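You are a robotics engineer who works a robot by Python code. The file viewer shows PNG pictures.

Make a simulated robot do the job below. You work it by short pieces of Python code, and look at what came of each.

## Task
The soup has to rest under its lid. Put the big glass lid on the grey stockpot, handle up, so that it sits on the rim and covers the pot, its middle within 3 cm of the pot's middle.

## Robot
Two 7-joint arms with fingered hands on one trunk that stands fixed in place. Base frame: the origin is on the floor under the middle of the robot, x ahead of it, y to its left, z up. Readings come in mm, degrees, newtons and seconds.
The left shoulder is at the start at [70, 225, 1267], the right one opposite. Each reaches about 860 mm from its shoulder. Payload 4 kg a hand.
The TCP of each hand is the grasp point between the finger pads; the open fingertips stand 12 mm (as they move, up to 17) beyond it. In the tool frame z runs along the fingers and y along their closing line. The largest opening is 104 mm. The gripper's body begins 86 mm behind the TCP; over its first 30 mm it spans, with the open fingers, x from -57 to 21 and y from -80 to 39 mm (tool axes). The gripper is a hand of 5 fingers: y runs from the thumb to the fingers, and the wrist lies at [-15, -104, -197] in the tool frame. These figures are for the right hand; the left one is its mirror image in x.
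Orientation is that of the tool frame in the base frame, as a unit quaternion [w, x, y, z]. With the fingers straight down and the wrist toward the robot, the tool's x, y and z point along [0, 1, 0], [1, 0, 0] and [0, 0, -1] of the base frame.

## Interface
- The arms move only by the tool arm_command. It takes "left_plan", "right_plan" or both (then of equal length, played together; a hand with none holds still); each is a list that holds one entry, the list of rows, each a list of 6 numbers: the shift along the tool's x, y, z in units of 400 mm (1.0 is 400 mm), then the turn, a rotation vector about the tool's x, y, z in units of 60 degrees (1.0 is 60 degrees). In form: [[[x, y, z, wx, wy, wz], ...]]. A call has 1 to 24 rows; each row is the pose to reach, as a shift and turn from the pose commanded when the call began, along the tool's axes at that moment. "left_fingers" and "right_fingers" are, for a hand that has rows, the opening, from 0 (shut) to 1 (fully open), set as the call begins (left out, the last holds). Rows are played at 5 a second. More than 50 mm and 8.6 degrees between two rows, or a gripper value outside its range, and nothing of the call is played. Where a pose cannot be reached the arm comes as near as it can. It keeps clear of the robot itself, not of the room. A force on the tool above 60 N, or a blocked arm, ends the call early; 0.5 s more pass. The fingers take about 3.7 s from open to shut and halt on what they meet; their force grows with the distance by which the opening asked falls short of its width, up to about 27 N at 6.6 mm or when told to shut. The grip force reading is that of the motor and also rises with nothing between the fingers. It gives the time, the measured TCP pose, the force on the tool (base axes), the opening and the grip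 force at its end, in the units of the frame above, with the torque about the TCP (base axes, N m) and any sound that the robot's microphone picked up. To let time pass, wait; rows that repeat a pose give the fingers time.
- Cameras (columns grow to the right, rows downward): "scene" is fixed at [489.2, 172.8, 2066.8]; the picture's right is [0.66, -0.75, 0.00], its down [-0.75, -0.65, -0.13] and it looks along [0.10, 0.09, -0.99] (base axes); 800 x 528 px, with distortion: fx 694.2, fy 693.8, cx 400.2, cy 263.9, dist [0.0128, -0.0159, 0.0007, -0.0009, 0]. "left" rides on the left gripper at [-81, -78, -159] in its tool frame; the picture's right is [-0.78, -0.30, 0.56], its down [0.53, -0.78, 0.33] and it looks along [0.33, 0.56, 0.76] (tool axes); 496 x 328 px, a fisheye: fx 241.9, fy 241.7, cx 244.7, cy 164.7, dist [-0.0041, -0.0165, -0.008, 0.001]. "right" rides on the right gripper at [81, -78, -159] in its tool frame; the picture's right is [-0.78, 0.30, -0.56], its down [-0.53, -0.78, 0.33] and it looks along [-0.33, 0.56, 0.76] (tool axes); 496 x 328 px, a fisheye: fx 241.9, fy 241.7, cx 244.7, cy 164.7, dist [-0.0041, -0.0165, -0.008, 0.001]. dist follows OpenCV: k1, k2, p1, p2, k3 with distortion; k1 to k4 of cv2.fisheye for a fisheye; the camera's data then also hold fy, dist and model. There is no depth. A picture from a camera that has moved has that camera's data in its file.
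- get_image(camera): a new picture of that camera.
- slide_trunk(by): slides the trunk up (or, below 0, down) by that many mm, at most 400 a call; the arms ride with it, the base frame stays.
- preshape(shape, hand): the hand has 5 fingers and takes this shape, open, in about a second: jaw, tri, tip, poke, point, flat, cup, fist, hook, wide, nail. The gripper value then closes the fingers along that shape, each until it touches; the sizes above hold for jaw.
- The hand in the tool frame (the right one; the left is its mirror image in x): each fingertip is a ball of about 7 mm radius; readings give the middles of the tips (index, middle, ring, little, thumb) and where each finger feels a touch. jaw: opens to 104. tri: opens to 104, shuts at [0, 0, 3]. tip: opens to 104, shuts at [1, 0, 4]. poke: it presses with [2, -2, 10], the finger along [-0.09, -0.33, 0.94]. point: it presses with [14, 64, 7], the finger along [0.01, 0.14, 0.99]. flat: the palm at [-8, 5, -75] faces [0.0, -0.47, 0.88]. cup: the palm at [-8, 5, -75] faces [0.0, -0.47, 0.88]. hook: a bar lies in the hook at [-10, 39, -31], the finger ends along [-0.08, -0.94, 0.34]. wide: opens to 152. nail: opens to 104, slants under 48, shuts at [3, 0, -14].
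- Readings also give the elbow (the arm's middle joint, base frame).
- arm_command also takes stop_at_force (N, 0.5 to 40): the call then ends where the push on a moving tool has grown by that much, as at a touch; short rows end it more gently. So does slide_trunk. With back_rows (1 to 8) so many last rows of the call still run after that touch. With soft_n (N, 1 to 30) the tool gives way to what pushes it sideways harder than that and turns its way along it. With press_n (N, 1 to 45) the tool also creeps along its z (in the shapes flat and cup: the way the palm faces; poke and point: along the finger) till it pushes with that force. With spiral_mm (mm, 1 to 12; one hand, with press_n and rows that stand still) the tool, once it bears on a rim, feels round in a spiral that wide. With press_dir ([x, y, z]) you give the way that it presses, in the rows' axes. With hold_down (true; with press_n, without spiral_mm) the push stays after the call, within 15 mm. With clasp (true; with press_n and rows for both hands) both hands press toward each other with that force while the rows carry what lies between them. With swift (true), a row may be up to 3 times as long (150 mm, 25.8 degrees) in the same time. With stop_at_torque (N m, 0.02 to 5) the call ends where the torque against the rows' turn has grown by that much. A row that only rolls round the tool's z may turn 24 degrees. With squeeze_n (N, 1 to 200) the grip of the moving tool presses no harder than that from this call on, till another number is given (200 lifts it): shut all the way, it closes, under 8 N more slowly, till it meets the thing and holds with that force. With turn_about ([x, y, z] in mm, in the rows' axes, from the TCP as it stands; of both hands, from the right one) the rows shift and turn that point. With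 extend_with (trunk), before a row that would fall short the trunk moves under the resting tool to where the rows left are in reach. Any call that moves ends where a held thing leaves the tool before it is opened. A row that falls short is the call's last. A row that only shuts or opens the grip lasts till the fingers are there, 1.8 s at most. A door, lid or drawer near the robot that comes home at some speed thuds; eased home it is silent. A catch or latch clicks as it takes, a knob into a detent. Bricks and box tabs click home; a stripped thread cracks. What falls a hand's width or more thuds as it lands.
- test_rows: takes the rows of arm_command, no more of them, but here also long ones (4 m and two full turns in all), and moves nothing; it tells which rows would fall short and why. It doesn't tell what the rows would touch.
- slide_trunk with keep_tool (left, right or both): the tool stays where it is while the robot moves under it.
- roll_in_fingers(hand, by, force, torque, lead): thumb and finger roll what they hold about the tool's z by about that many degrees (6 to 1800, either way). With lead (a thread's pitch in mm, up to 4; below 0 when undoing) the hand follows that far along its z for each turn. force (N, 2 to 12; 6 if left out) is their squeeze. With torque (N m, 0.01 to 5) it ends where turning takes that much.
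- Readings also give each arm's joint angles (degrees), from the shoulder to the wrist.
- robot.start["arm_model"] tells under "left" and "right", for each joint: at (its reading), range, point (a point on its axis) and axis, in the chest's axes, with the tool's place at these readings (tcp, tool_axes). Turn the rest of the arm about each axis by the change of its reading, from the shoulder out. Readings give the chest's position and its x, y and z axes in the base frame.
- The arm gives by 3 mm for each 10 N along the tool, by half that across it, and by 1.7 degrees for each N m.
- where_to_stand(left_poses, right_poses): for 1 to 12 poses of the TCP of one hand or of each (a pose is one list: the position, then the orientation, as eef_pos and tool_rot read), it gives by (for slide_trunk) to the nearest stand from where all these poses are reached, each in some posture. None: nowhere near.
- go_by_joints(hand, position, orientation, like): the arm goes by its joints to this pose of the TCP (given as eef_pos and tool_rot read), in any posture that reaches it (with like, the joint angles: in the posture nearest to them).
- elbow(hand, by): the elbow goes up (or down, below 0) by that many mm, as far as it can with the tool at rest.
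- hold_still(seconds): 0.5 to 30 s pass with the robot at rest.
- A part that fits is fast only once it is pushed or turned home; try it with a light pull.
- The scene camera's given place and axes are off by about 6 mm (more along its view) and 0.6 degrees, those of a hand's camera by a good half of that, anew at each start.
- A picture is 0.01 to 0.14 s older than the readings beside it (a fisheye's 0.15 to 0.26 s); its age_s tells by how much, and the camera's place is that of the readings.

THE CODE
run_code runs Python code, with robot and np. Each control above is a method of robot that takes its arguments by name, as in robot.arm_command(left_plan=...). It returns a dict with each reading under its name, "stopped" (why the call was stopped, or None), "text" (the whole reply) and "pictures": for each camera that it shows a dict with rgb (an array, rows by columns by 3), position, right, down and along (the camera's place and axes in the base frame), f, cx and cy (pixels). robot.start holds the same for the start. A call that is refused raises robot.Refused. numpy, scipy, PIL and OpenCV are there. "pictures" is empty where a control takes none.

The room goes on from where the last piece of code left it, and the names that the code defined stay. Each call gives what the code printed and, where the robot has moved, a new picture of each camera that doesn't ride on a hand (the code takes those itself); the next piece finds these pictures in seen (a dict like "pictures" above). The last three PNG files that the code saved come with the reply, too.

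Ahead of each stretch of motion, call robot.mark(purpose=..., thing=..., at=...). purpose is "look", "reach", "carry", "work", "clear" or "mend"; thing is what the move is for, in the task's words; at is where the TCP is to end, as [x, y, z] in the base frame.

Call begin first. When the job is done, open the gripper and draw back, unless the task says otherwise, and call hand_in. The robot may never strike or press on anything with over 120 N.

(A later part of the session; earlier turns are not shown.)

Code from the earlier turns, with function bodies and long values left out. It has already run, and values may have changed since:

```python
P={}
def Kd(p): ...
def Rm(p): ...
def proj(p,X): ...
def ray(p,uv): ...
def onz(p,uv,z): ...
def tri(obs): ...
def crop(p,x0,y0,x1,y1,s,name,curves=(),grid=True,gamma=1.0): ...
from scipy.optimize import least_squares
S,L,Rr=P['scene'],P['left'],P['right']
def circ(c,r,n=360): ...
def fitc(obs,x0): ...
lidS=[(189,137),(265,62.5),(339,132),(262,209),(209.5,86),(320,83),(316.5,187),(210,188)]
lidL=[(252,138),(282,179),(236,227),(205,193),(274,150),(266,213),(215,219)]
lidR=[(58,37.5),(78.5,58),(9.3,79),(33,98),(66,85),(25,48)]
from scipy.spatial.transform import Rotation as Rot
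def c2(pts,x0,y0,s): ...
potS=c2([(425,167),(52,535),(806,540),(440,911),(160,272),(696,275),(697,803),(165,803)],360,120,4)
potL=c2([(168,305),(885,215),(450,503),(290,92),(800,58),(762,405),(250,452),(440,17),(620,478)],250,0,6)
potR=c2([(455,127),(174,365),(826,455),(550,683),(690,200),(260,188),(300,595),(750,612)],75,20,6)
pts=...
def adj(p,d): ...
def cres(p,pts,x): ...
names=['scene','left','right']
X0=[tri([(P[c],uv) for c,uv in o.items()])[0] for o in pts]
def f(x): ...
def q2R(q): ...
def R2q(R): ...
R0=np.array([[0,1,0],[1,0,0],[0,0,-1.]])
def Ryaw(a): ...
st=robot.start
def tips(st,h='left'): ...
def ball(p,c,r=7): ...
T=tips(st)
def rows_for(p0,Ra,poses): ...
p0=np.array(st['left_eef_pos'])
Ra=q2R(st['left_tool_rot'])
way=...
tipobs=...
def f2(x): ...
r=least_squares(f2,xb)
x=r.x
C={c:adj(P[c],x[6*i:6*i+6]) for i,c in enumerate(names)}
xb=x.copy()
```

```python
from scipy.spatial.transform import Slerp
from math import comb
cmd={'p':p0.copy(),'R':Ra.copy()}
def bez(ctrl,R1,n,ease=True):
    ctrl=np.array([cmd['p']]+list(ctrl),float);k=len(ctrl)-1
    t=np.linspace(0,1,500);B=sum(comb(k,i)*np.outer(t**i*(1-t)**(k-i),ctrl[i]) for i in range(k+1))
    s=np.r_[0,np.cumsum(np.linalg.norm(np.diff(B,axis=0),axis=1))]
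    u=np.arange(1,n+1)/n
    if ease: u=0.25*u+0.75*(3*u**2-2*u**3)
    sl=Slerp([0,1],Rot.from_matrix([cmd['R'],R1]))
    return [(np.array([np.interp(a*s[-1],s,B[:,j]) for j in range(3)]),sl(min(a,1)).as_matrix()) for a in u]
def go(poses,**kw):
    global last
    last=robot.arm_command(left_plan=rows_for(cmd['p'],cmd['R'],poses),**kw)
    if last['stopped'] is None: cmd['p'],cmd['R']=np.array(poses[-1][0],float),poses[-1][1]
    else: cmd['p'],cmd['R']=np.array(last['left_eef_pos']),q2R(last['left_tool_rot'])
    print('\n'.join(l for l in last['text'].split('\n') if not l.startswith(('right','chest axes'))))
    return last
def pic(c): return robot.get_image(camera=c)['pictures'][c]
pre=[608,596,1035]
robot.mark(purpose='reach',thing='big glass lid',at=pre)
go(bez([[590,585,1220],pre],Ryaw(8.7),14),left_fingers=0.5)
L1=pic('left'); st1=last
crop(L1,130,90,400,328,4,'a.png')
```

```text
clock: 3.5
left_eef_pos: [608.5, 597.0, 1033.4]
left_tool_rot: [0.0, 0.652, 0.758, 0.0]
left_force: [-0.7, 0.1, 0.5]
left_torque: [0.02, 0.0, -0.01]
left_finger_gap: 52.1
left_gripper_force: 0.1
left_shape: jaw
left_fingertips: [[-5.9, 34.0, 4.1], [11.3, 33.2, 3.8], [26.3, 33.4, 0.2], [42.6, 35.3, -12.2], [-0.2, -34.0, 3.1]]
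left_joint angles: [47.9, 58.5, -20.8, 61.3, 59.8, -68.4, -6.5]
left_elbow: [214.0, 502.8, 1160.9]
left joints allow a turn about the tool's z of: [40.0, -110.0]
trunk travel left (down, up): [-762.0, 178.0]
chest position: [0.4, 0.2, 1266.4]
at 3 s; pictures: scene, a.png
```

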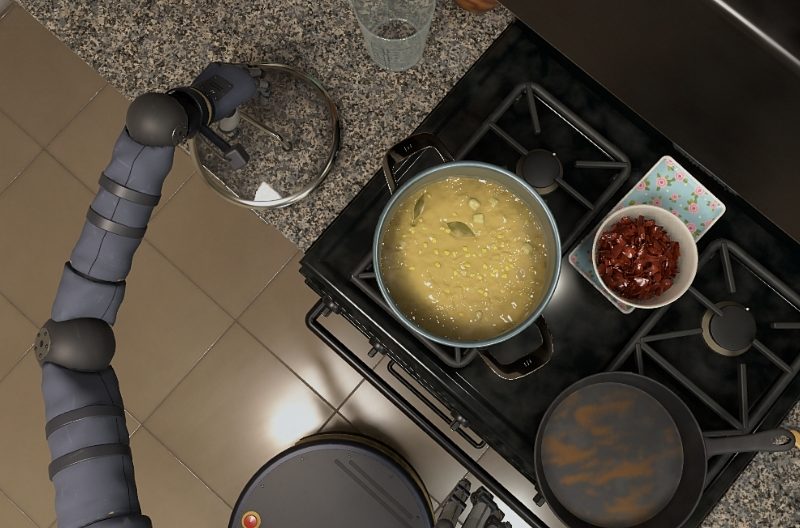

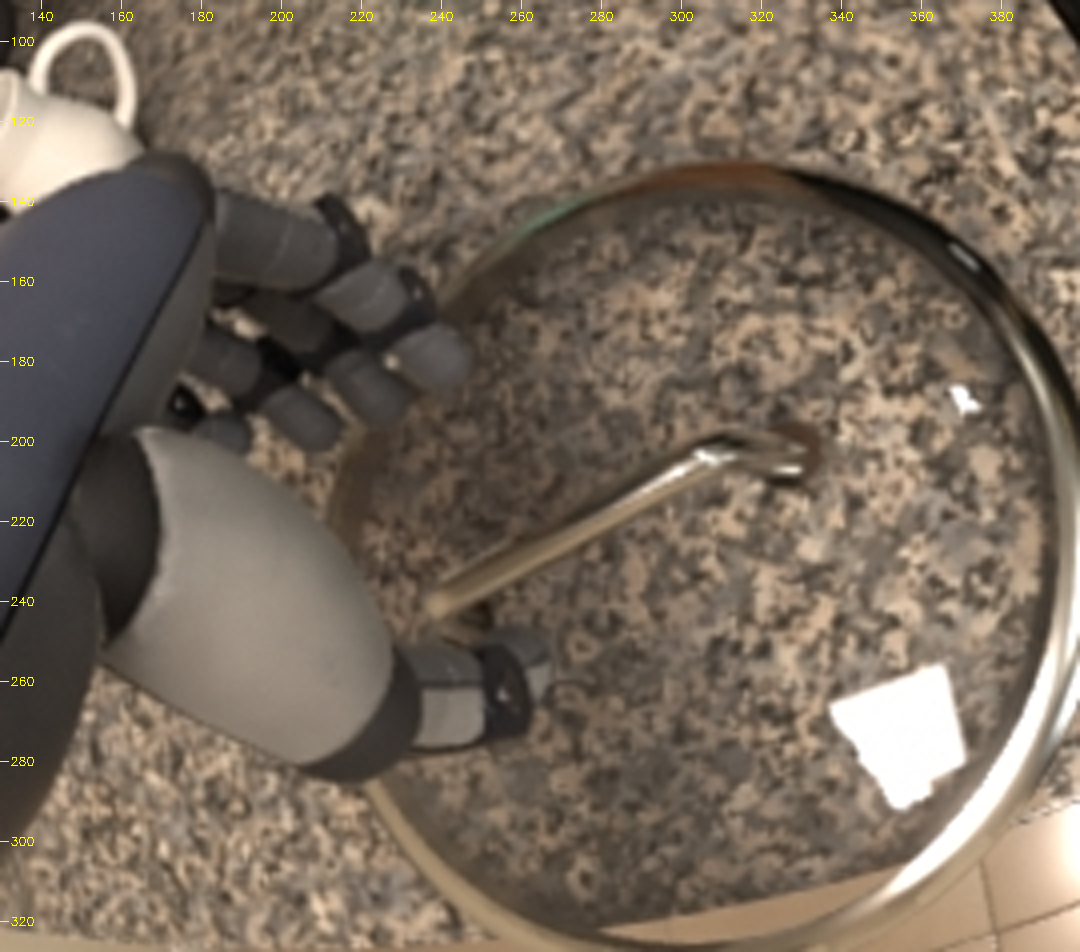

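```python
S1=seen['scene']
def adjL(p,d):
    A=Rm(p).T@Rm(L)   # rotation of the hand since start
    return adj(p,np.r_[A@d[:3],A@d[3:]])
lidL1=c2([(730,161),(520,221),(980,246),(1065,370),(1040,800),(420,873),(333,490),(900,921)],130,90,4)
footR=c2([(790,455)],130,90,4)[0]; footL=c2([(470,622)],130,90,4)[0]
barL1=c2([(460,595),(570,540),(670,480)],130,90,4)
barS=c2([(400,384),(500,445),(590,501)],175,50,6)
barL=[(220,178),(226,173),(231,168.5)]
barR=[(38,50.3),(42,52),(46,53.7)]
T1=tips(st1)
tip1=[(T1[0],c2([(437,358)],130,90,4)[0],1.2),(T1[1],c2([(380,398)],130,90,4)[0],1.2),(T1[2],c2([(312,425)],130,90,4)[0],1.2),(T1[4],c2([(520,665)],130,90,4)[0],2.5)]
def lres(p,pts,b):
    c=b[:3];d=np.array([-np.sin(np.radians(b[3])),np.cos(np.radians(b[3])),0])
    n=np.cross(c-p['position'],d);n/=np.linalg.norm(n)
    return ray(p,pts)@n*p['f']
def f3(y):
    x=y[:-3]; b=np.array([y[-3],600,y[-2],y[-1]])
    C={c:adj(P[c],x[6*i:6*i+6]) for i,c in enumerate(names)}; c1=adjL(L1,x[6:12])
    return np.r_[f2(x),np.array(cres(c1,lidL1,x[22:26]))/1.5,(proj(c1,x[26+21:26+24])[0]-footR),(proj(c1,x[26+24:26+27])[0]-footL)/1.5,
      lres(c1,barL1,b)/.7,lres(C['scene'],barS,b)/.7,lres(C['left'],barL,b)/.8,lres(C['right'],barR,b),np.ravel([(proj(c1,X)[0]-uv)/s for X,uv,s in tip1])]
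r=least_squares(f3,np.r_[xb,608,982,8.7]); x=r.x[:-3]
print(x[:18].reshape(3,6)); print('pot',x[18:22],'lid',x[22:26]); print(x[26:].reshape(-1,3)); print('bar',r.x[-3:]); print(r.fun.round(1)[-60:])
C={c:adj(P[c],x[6*i:6*i+6]) for i,c in enumerate(names)}; xb=x.copy(); yb=r.x.copy(); c1=adjL(L1,x[6:12])
print(onz(c1,c2([(435,607),(715,452)],130,90,4),yb[-2]))
crop(c1,130,90,430,328,4,'a.png',[(circ(x[22:25],x[25]),(0,255,0)),(np.vstack([ball(c1,t) for t in T1]),(255,0,0))])
crop(c1,220,180,345,270,9,'b.png')
```

```text
[[-3.46 -0.12  0.8   0.19  0.47 -0.09]
 [ 6.26 -0.98 -4.9  -0.45  0.27 -0.01]
 [-5.78  0.67  0.9   0.35  0.39 -0.01]]
pot [ 647.28  201.17 1116.44  130.59] lid [609.16 599.11 924.25 129.09]
[[ 587.2    40.67 1110.86]
 [ 720.92  242.19 1052.56]
 [ 708.57  223.36 1052.2 ]
 [ 686.4   210.73 1047.66]
 [ 524.72  320.58  936.73]
 [ 528.67   99.5   937.19]
 [ 709.01  361.78 1111.46]
 [ 617.7   547.99  944.81]
 [ 601.62  647.49  953.24]
 [ 615.19  559.83  982.81]]
bar [607.55 986.13   8.66]
[-0.9  0.1  1.4 -0.2 -0.5  0.4 -1.3 -0.5 -0.9 -0.5  0.9 -1.   0.2  0.6 -0.3  0.1  0.1  0.4  0.4 -0.5 -0.5  0.6 -0.1  0.2 -0.7  0.8 -0.2  0.1 -0.2
  0.9  0.8 -0.4  1.1 -0.   0.1 -0.9  0.7  1.1  0.1  1.  -0.  -1.2 -0.   0.4  0.6  0.6  1.   0.6  0.6 -0.7 -0.6 -0.4  0.5 -0.9 -0.3 -0.3  1.3 -0.1
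 -0.  -0. ]
[[602.18 636.61 986.13]
 [614.46 556.85 986.13]]
at 3 s; pictures: a.png, b.png
```

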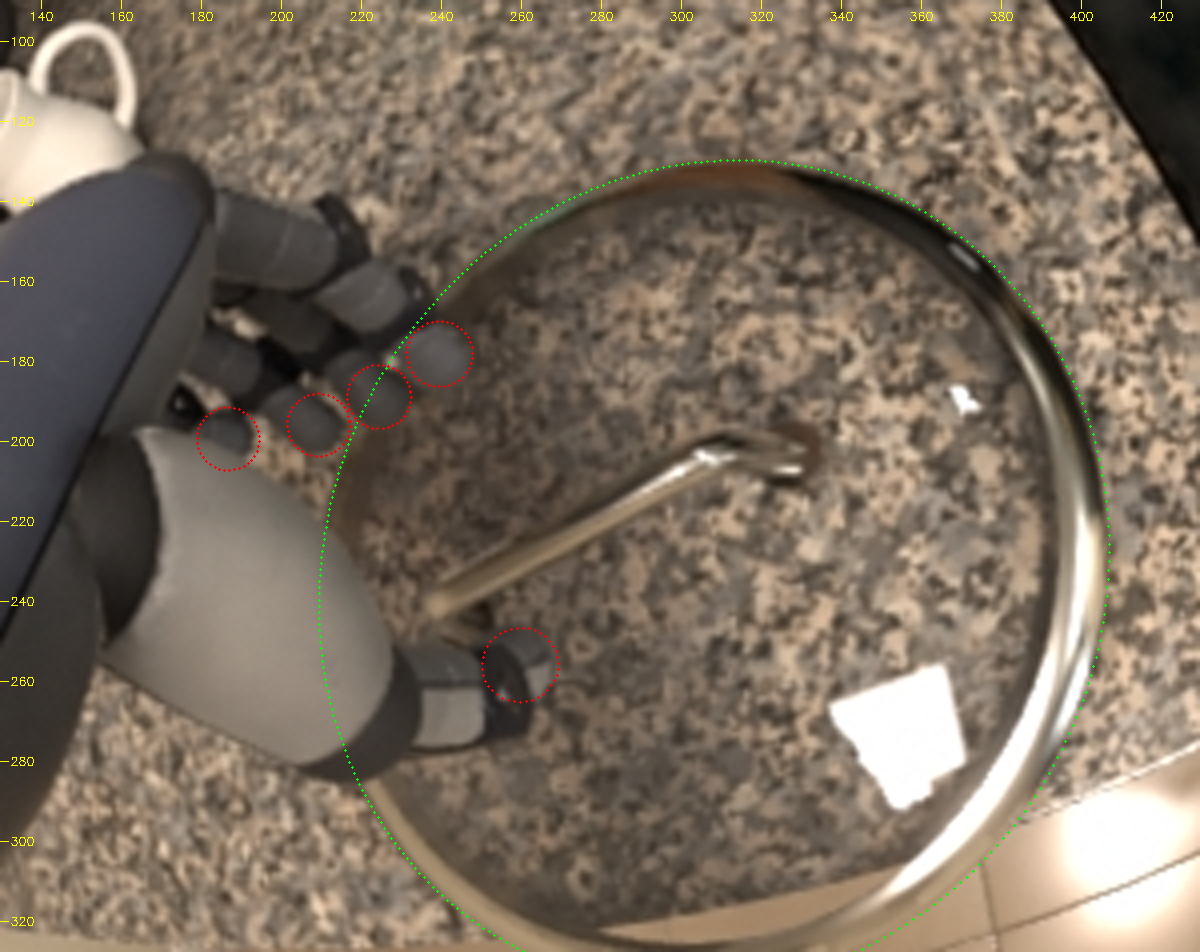

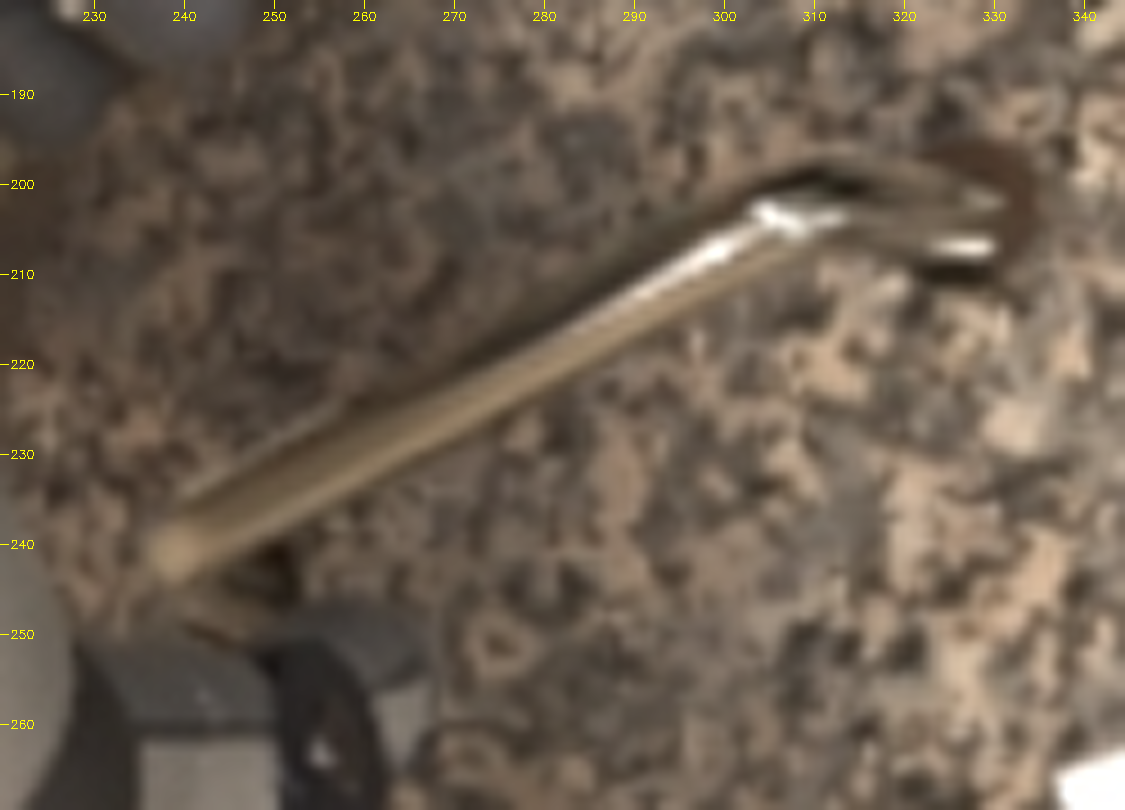

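```python
g=[608,594.5,983.5]
robot.mark(purpose='reach',thing='big glass lid',at=g)
go(bez([g],Ryaw(8.7),4),left_fingers=0.3)
if last['stopped'] is None and np.linalg.norm(last['left_force'])<4:
    go([(cmd['p'],cmd['R'])],left_fingers=0.0)
L2=pic('left'); c_2=adjL(L2,xb[6:12])
crop(c_2,160,130,360,300,5,'a.png',[(np.vstack([ball(c_2,t) for t in tips(last)]),(255,0,0))])
```

```text
clock: 4.7
left_eef_pos: [610.2, 596.3, 983.4]
left_tool_rot: [0.0, 0.653, 0.757, 0.0]
left_force: [-1.4, 0.0, -0.4]
left_torque: [-0.01, 0.0, 0.03]
left_finger_gap: 30.2
left_gripper_force: 0.1
left_shape: jaw
left_fingertips: [[-6.1, 18.7, 3.5], [11.5, 21.5, 3.2], [27.0, 22.3, 0.6], [42.8, 24.6, -12.1], [-1.1, -17.5, 2.2]]
left_joint angles: [43.2, 56.5, -20.5, 59.0, 59.8, -62.5, -7.8]
left_elbow: [211.2, 496.4, 1142.3]
left joints allow a turn about the tool's z of: [40.0, -100.0]
trunk travel left (down, up): [-762.0, 178.0]
chest position: [0.4, 0.2, 1266.4]
clock: 7.0
left_eef_pos: [610.9, 595.5, 983.3]
left_tool_rot: [-0.001, 0.652, 0.758, 0.0]
left_force: [-0.5, 0.0, -2.9]
left_mean force: [0.33, 0.26, -0.16]
left_torque: [-0.01, -0.01, -0.04]
left_finger_gap: 3.5
left_gripper_force: 26.9
left_shape: jaw
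left_fingertips: [[-12.0, 7.3, 3.8], [10.6, 8.4, 2.6], [27.1, 8.7, 0.7], [41.7, 5.9, -12.8], [-2.4, -9.4, 2.5]]
left_touch: [[-12.2, 5.3, 1.5], [10.7, 4.1, 0.9], [27.0, 4.4, -1.4], -, [-1.9, -5.6, 0.9]]
left_joint angles: [43.1, 56.5, -20.6, 59.4, 59.5, -62.6, -7.3]
left_elbow: [211.2, 496.4, 1142.3]
left joints allow a turn about the tool's z of: [40.0, -100.0]
trunk travel left (down, up): [-762.0, 178.0]
chest position: [0.4, 2.1, 1267.5]
at 7 s; pictures: scene, a.png
```

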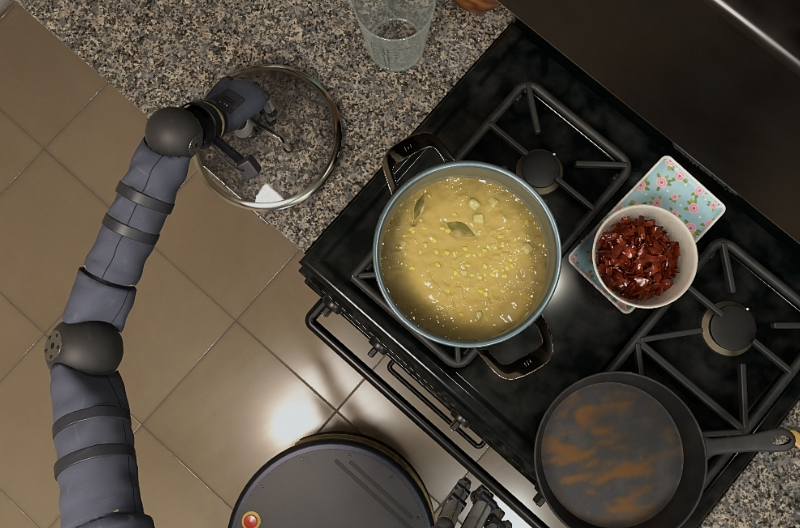

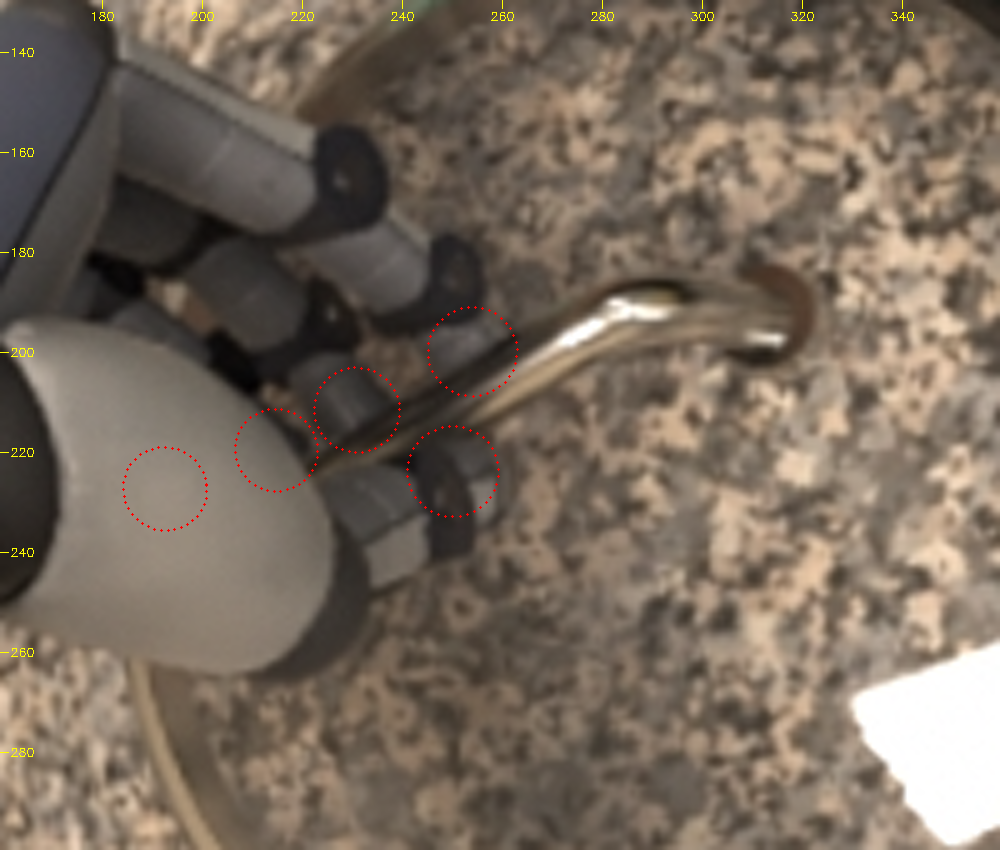

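```python
st2=last
up=[608,594.5,1030]
robot.mark(purpose='carry',thing='big glass lid',at=[647,198,1182])
go(bez([up],Ryaw(8.7),4))
L3=pic('left'); c_3=adjL(L3,xb[6:12]); st3=last
crop(c_2,130,90,430,328,4,'a.png')
crop(c_3,130,90,430,328,4,'b.png')
```

```text
clock: 9.0
left_eef_pos: [608.6, 593.1, 1030.1]
left_tool_rot: [0.0, 0.652, 0.758, -0.001]
left_force: [-0.2, -0.3, -6.3]
left_torque: [-0.02, 0.0, -0.03]
left_finger_gap: 2.1
left_gripper_force: 27.0
left_shape: jaw
left_fingertips: [[-6.1, 7.4, 4.2], [10.7, 4.0, 2.0], [26.7, 4.9, -1.2], [41.4, 4.6, -11.7], [-0.5, -4.6, 1.8]]
left_touch: [[-6.5, 8.2, -3.8], [11.4, 3.6, -3.9], [25.7, 1.7, -5.2], [40.1, 0.1, -9.3], [-0.8, -2.7, -5.4]]
left_joint angles: [47.0, 58.2, -20.3, 62.1, 59.3, -68.4, -5.8]
left_elbow: [212.7, 500.7, 1156.5]
left joints allow a turn about the tool's z of: [40.0, -110.0]
trunk travel left (down, up): [-762.0, 178.0]
chest position: [0.3, 2.2, 1267.5]
at 9 s; pictures: scene, a.png, b.png
```

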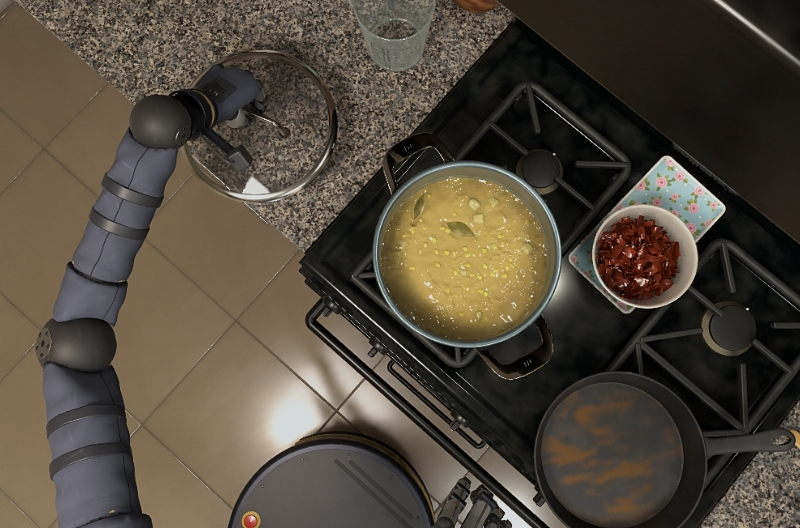

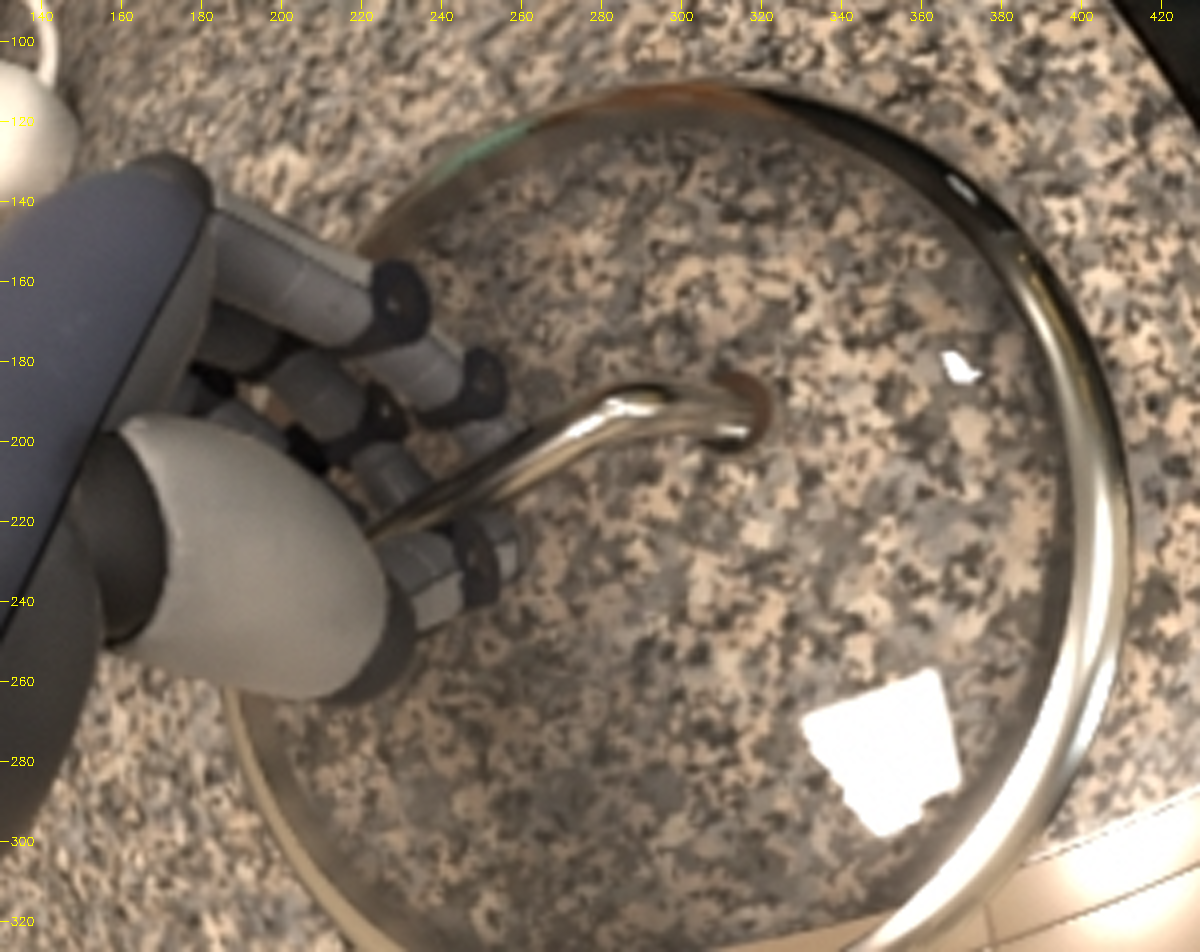

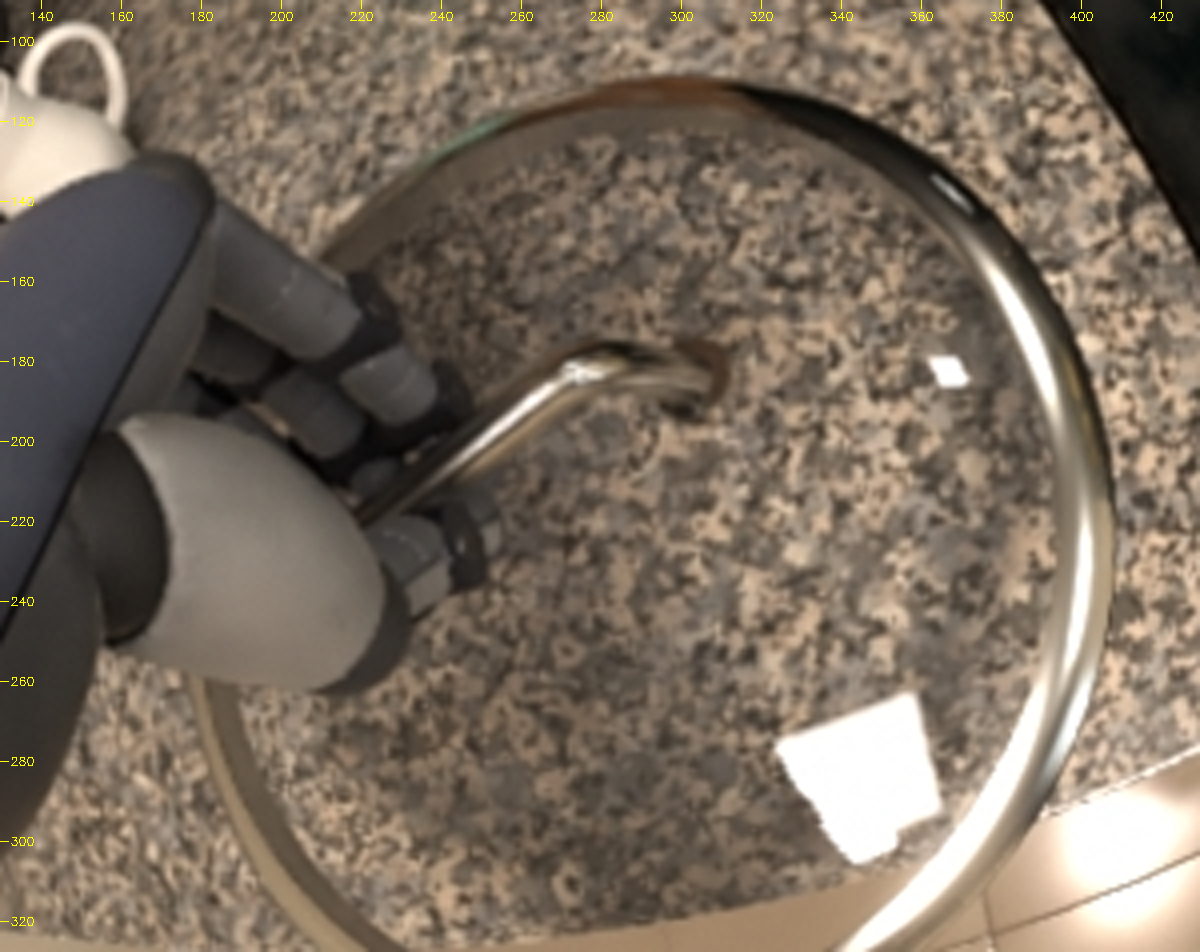

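```python
S3=adj(seen['scene'],xb[:6])
def circ3(v,r,n=720):
    Rt=Rot.from_rotvec(np.radians([v[3],v[4],0])).as_matrix(); return circ([0,0,0],r,n)@Rt.T+v[:3]
def cres3(p,pts,v,r):
    n=Rot.from_rotvec(np.radians([v[3],v[4],0])).as_matrix()[:,2]; d=ray(p,pts)
    Q=p['position']+d*(((v[:3]-p['position'])@n)/(d@n))[:,None]; e=np.linalg.norm(Q-v[:3],axis=1,keepdims=True)
    return np.linalg.norm(proj(p,v[:3]+(Q-v[:3])/e*r)-np.array(pts),axis=1)*np.sign(e[:,0]-r)
l2=c2([(690,81),(470,141),(360,240),(900,130),(1050,270),(1132,530),(1080,770),(930,942),(224,695),(300,868)],130,90,4)
l3=c2([(675,75),(470,122),(322,250),(900,129),(1040,280),(1114,535),(1060,780),(915,942),(188,690),(270,872)],130,90,4)
for cam,l,s in((c_2,l2,st2),(c_3,l3,st3)):
    r=least_squares(lambda v:cres3(cam,l,v,xb[25]),[610,598,s['left_eef_pos'][2]-59,0,0]); print(r.x,r.x[:3]-s['left_eef_pos'],r.fun)
crop(S3,170,35,355,220,5,'a.png',[(circ3(r.x,xb[25],120),(0,255,0))])
```

```text
[609.07 595.26 922.48   1.61  -0.74] [ -1.83  -0.24 -60.82] [-0.04  0.97 -1.08  0.19 -0.53 -0.07  0.92 -0.67  0.33 -0.03]
[609.57 597.25 977.01   2.36   0.27] [  0.97   4.15 -53.09] [-0.41  0.96 -1.29  1.11 -1.18 -0.36  1.46 -0.77  1.04 -0.57]
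at 9 s; pictures: a.png
```

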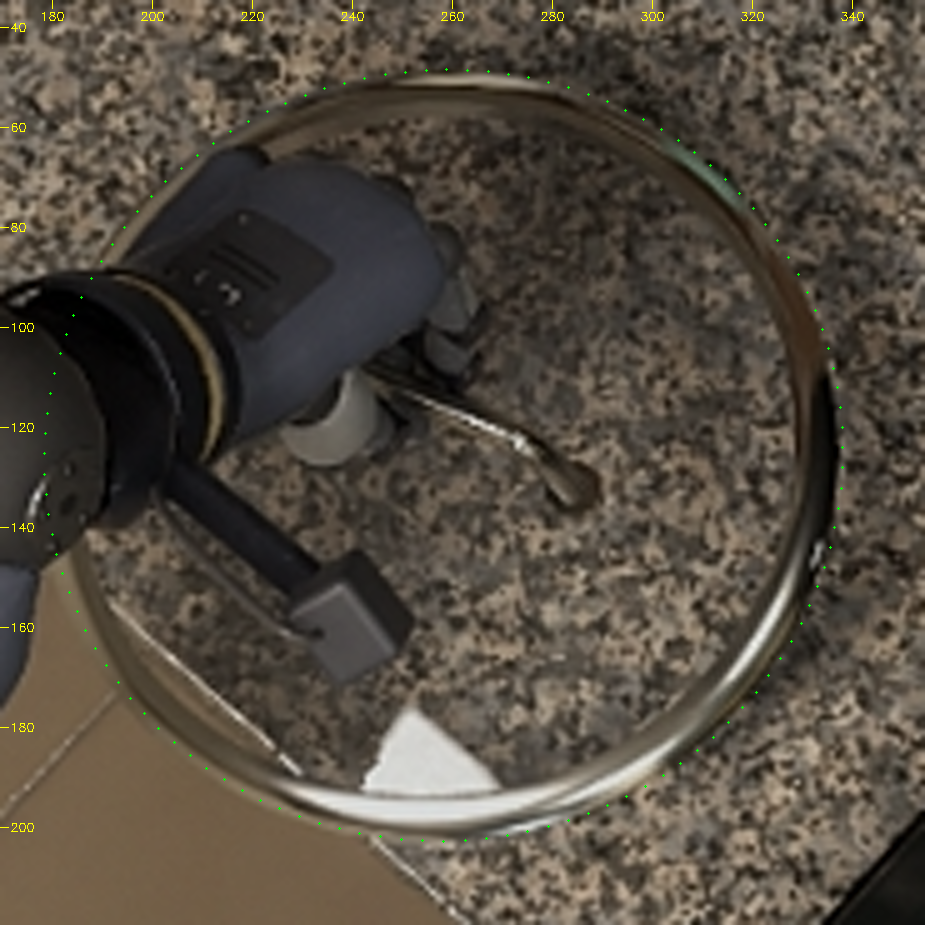

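```python
above=[646,197,1215]
path=bez([[608,600,1300],[615,560,1260],[644,215,1290],above],Ryaw(0),22)
for p,_ in path: print(p.round(0),end=' ')
t=robot.test_rows(left_plan=rows_for(cmd['p'],cmd['R'],path))['text']; print(t)
ok=all(p[2]>1210 or p[1]>545 for p,_ in path)
if ok and t.startswith('every row'):
    robot.mark(purpose='carry',thing='big glass lid',at=above)
    go(path); st4=last
    L4=pic('left'); c_4=adjL(L4,xb[6:12])
    crop(c_4,130,70,460,328,4,'a.png',[(circ(xb[18:21],xb[21],120),(0,255,0))])
```

```text
[ 608.  595. 1039.] [ 608.  595. 1054.] [ 608.  595. 1072.] [ 608.  594. 1095.] [ 608.  593. 1121.] [ 609.  590. 1150.] [ 610.  582. 1180.] [ 612.  567. 1210.] [ 614.  542. 1234.] [ 618.  510. 1250.] [ 621.  474. 1259.] [ 624.  438. 1263.] [ 628.  402. 1265.] [ 631.  367. 1265.] [ 634.  334. 1263.] [ 637.  303. 1260.] [ 639.  274. 1255.] [ 641.  249. 1249.] [ 643.  227. 1242.] [ 645.  211. 1233.] [ 646.  201. 1223.] [ 646.  197. 1215.] every row is in reach
left fingertips at the last pose, as now bent (base frame): [[653.0, 191.0, 1211.0], [650.0, 208.0, 1213.0], [651.0, 224.0, 1216.0], [650.0, 238.0, 1227.0], [641.0, 196.0, 1214.0]]
clock: 13.9
left_eef_pos: [646.0, 195.2, 1214.7]
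left_tool_rot: [-0.001, 0.705, 0.709, -0.001]
left_force: [0.4, -0.3, -6.0]
left_torque: [-0.04, 0.01, -0.01]
left_finger_gap: 1.5
left_gripper_force: 27.2
left_shape: jaw
left_fingertips: [[-6.1, 7.4, 4.2], [11.4, 3.8, 2.4], [26.7, 4.9, -1.2], [41.9, 3.9, -13.2], [-0.2, -4.6, 1.3]]
left_touch: [[-6.6, 8.2, -4.2], [11.6, 2.9, -3.7], [25.8, 2.3, -4.3], [40.3, 0.2, -9.4], [0.2, -2.8, -5.0]]
left_joint angles: [76.0, 27.3, -39.1, 86.7, 43.7, -103.1, 33.4]
left_elbow: [363.5, 365.9, 1212.2]
left joints allow a turn about the tool's z of: [100.0, -110.0]
trunk travel left (down, up): [-762.0, 178.0]
chest position: [1.4, 0.3, 1267.6]
at 14 s; pictures: scene, a.png
```

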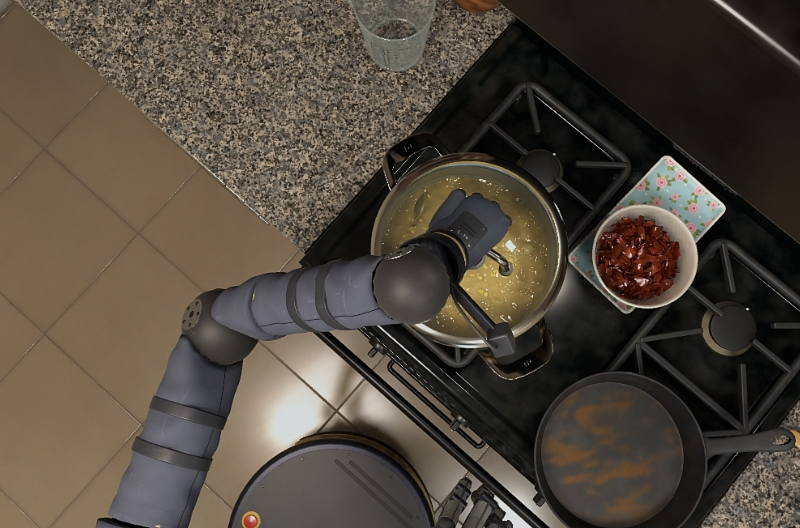

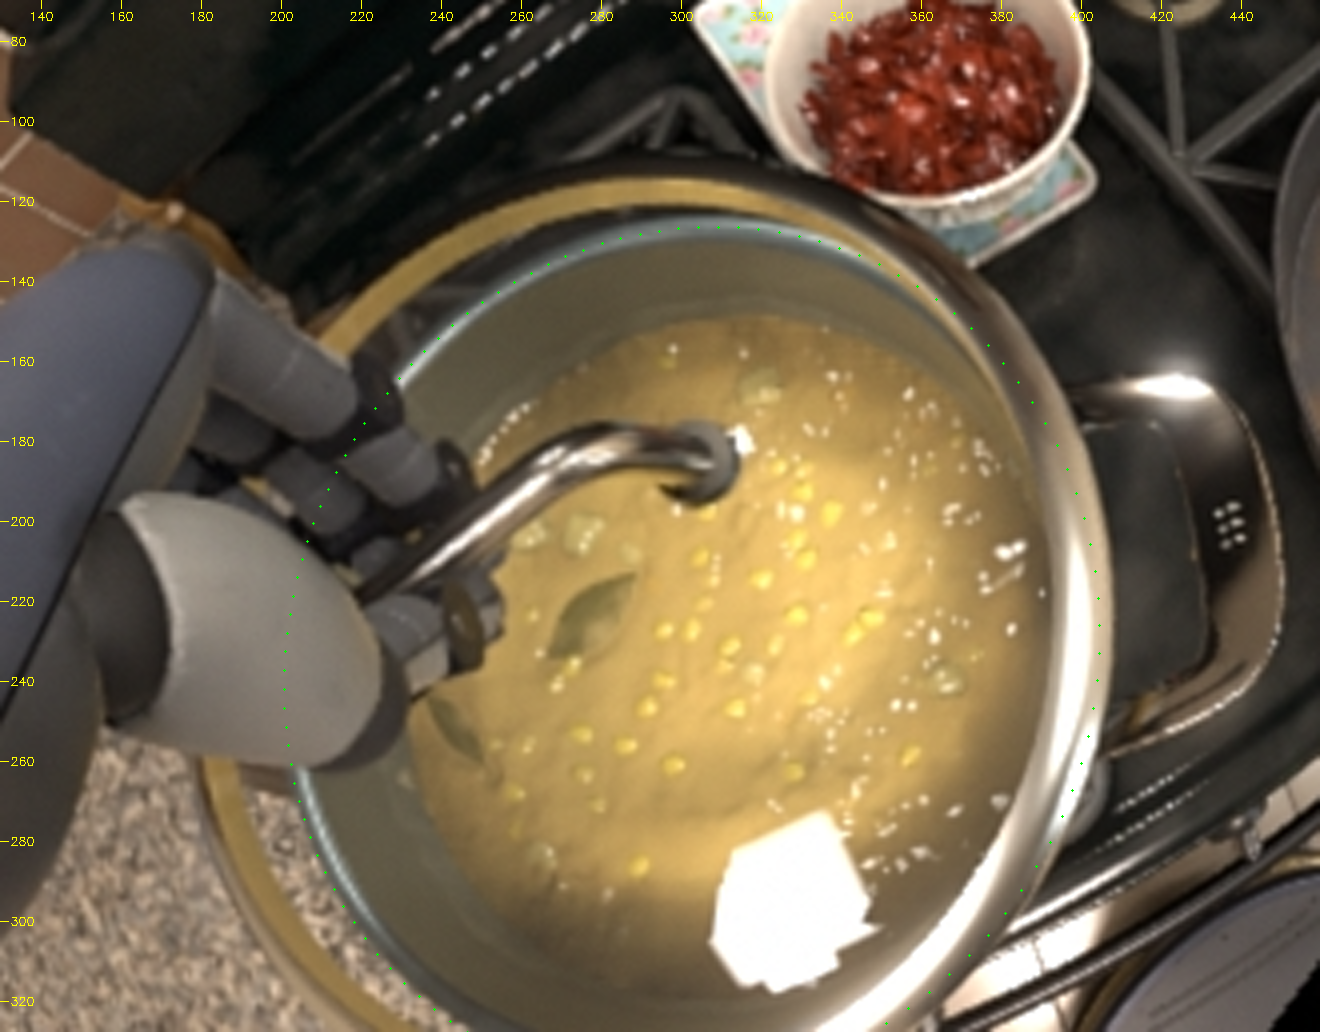

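```python
S4=adj(seen['scene'],xb[:6])
pot4=c2([(700,213),(560,243),(470,296),(395,374),(800,222),(296,775),(322,880),(380,972),(425,1018)],130,70,4)
l4=c2([(675,155),(470,202),(322,330),(900,209),(1040,355),(1114,615),(1060,855),(915,1022),(190,770),(272,952)],130,70,4)
r=least_squares(lambda v:cres3(c_4,l4,v,xb[25]),[646,200,1160,0,0]); print('lid',r.x,r.fun); lv=r.x
r=least_squares(lambda v:cres3(c_4,pot4,np.r_[v,xb[20],0,0],xb[21]),xb[18:20]); print('pot z fixed',r.x,r.fun)
r=least_squares(lambda v:cres3(c_4,pot4,np.r_[v,0,0],xb[21]),xb[18:21]); print('pot',r.x,r.fun)
print('logo',tri([(c_4,c2([(1231,526)],130,70,4)[0]),(C['left'],(407.7,16)),(C['scene'],(527.5,362.5))]))
print('leaf',tri([(c_4,c2([(636,574)],130,70,4)[0]),(C['left'],(331,49.5)),(C['scene'],(475,235.5))]))
crop(S4,360,135,585,365,5,'a.png',[(circ3(lv,xb[25],120),(0,255,0))],gamma=0.7)
```

```text
lid [ 648.8   197.38 1161.37    2.56    0.08] [-0.53  0.99 -1.14  0.88 -0.74 -0.42  1.03 -0.45  0.9  -0.54]
pot z fixed [651.75 203.34] [ 1.91  1.39  0.53 -1.18  2.68 -2.13  0.96  2.76  4.02]
pot [ 643.69  195.75 1125.34] [-0.17  1.06  1.04 -0.18 -0.95 -2.1  -0.03  0.46  0.84]
logo (array([ 588.27,   39.53, 1107.15]), [array([0.3, 1.3]), array([-0.2,  0. ]), array([ 0.9, -0.2])])
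leaf (array([ 687.42,  210.65, 1047.24]), [array([1. , 0.7]), array([-0.4, -0.2]), array([ 0.2, -0.5])])
at 14 s; pictures: a.png
```

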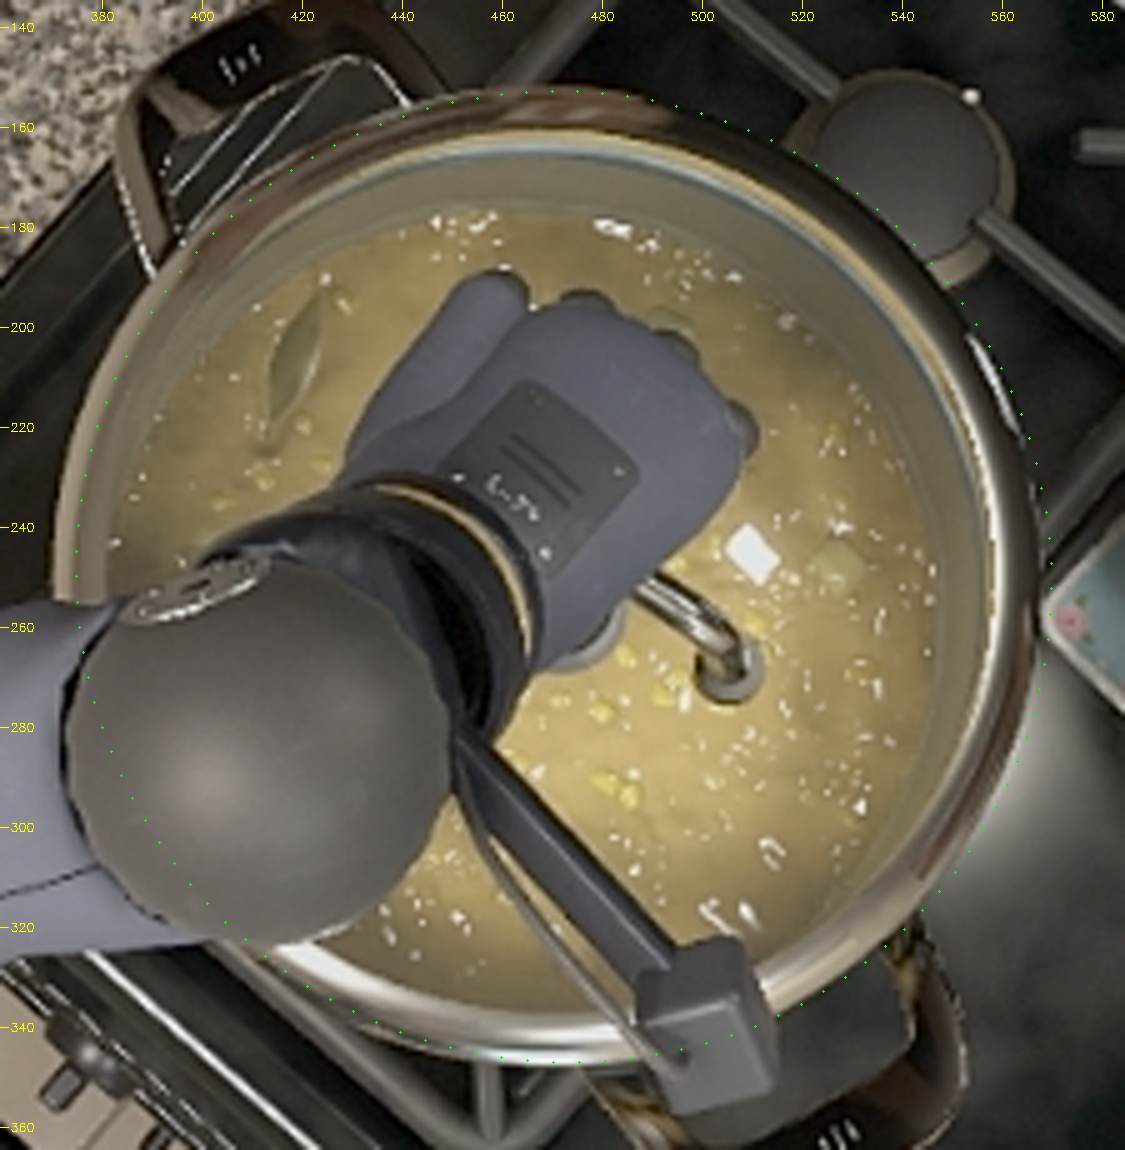

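```python
robot.mark(purpose='carry',thing='big glass lid',at=[645,199.5,1175])
R_=Ryaw(0)
go([([645,199.5,z],R_) for z in (1205,1195,1190,1185,1181,1178,1175,1172,1169,1166)],stop_at_force=4)
st5=last
L5=pic('left'); c_5=adjL(L5,xb[6:12]); S5=adj(pic('scene'),xb[:6]); R5=adj(pic('right'),xb[12:18])
crop(c_5,130,70,460,328,4,'a.png')
crop(S5,360,135,585,365,5,'b.png',[(circ(xb[18:21],xb[21],120),(0,255,0))],gamma=0.7)
crop(R5,75,20,230,180,6,'c.png')
```

```text
clock: 16.5
left_eef_pos: [645.1, 198.2, 1177.0]
left_tool_rot: [0.0, 0.705, 0.709, -0.002]
left_force: [1.3, -0.7, -5.5]
left_torque: [-0.06, 0.02, 0.01]
left_finger_gap: 0.2
left_gripper_force: 26.6
left_shape: jaw
left_fingertips: [[-6.1, 7.4, 4.2], [9.4, 3.4, 2.9], [27.2, 6.4, 0.2], [42.2, 4.9, -12.9], [-0.2, -4.6, 1.3]]
left_touch: [[-7.2, 6.9, -3.5], [9.5, 2.7, -2.2], [26.5, 3.5, -4.2], [39.9, 0.3, -9.8], [0.7, -2.9, -5.3]]
left_joint angles: [70.9, 29.0, -39.2, 89.8, 42.5, -100.2, 34.3]
left_elbow: [355.2, 374.7, 1187.0]
left joints allow a turn about the tool's z of: [110.0, -110.0]
trunk travel left (down, up): [-763.0, 177.0]
chest position: [1.6, 0.1, 1267.6]
stopped in row 8 (left hand): the force on the tool changed by as much as was asked; the commanded pose now lies on the row's line, as far along as the tool got
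at 16 s; pictures: scene, a.png, b.png, c.png
```

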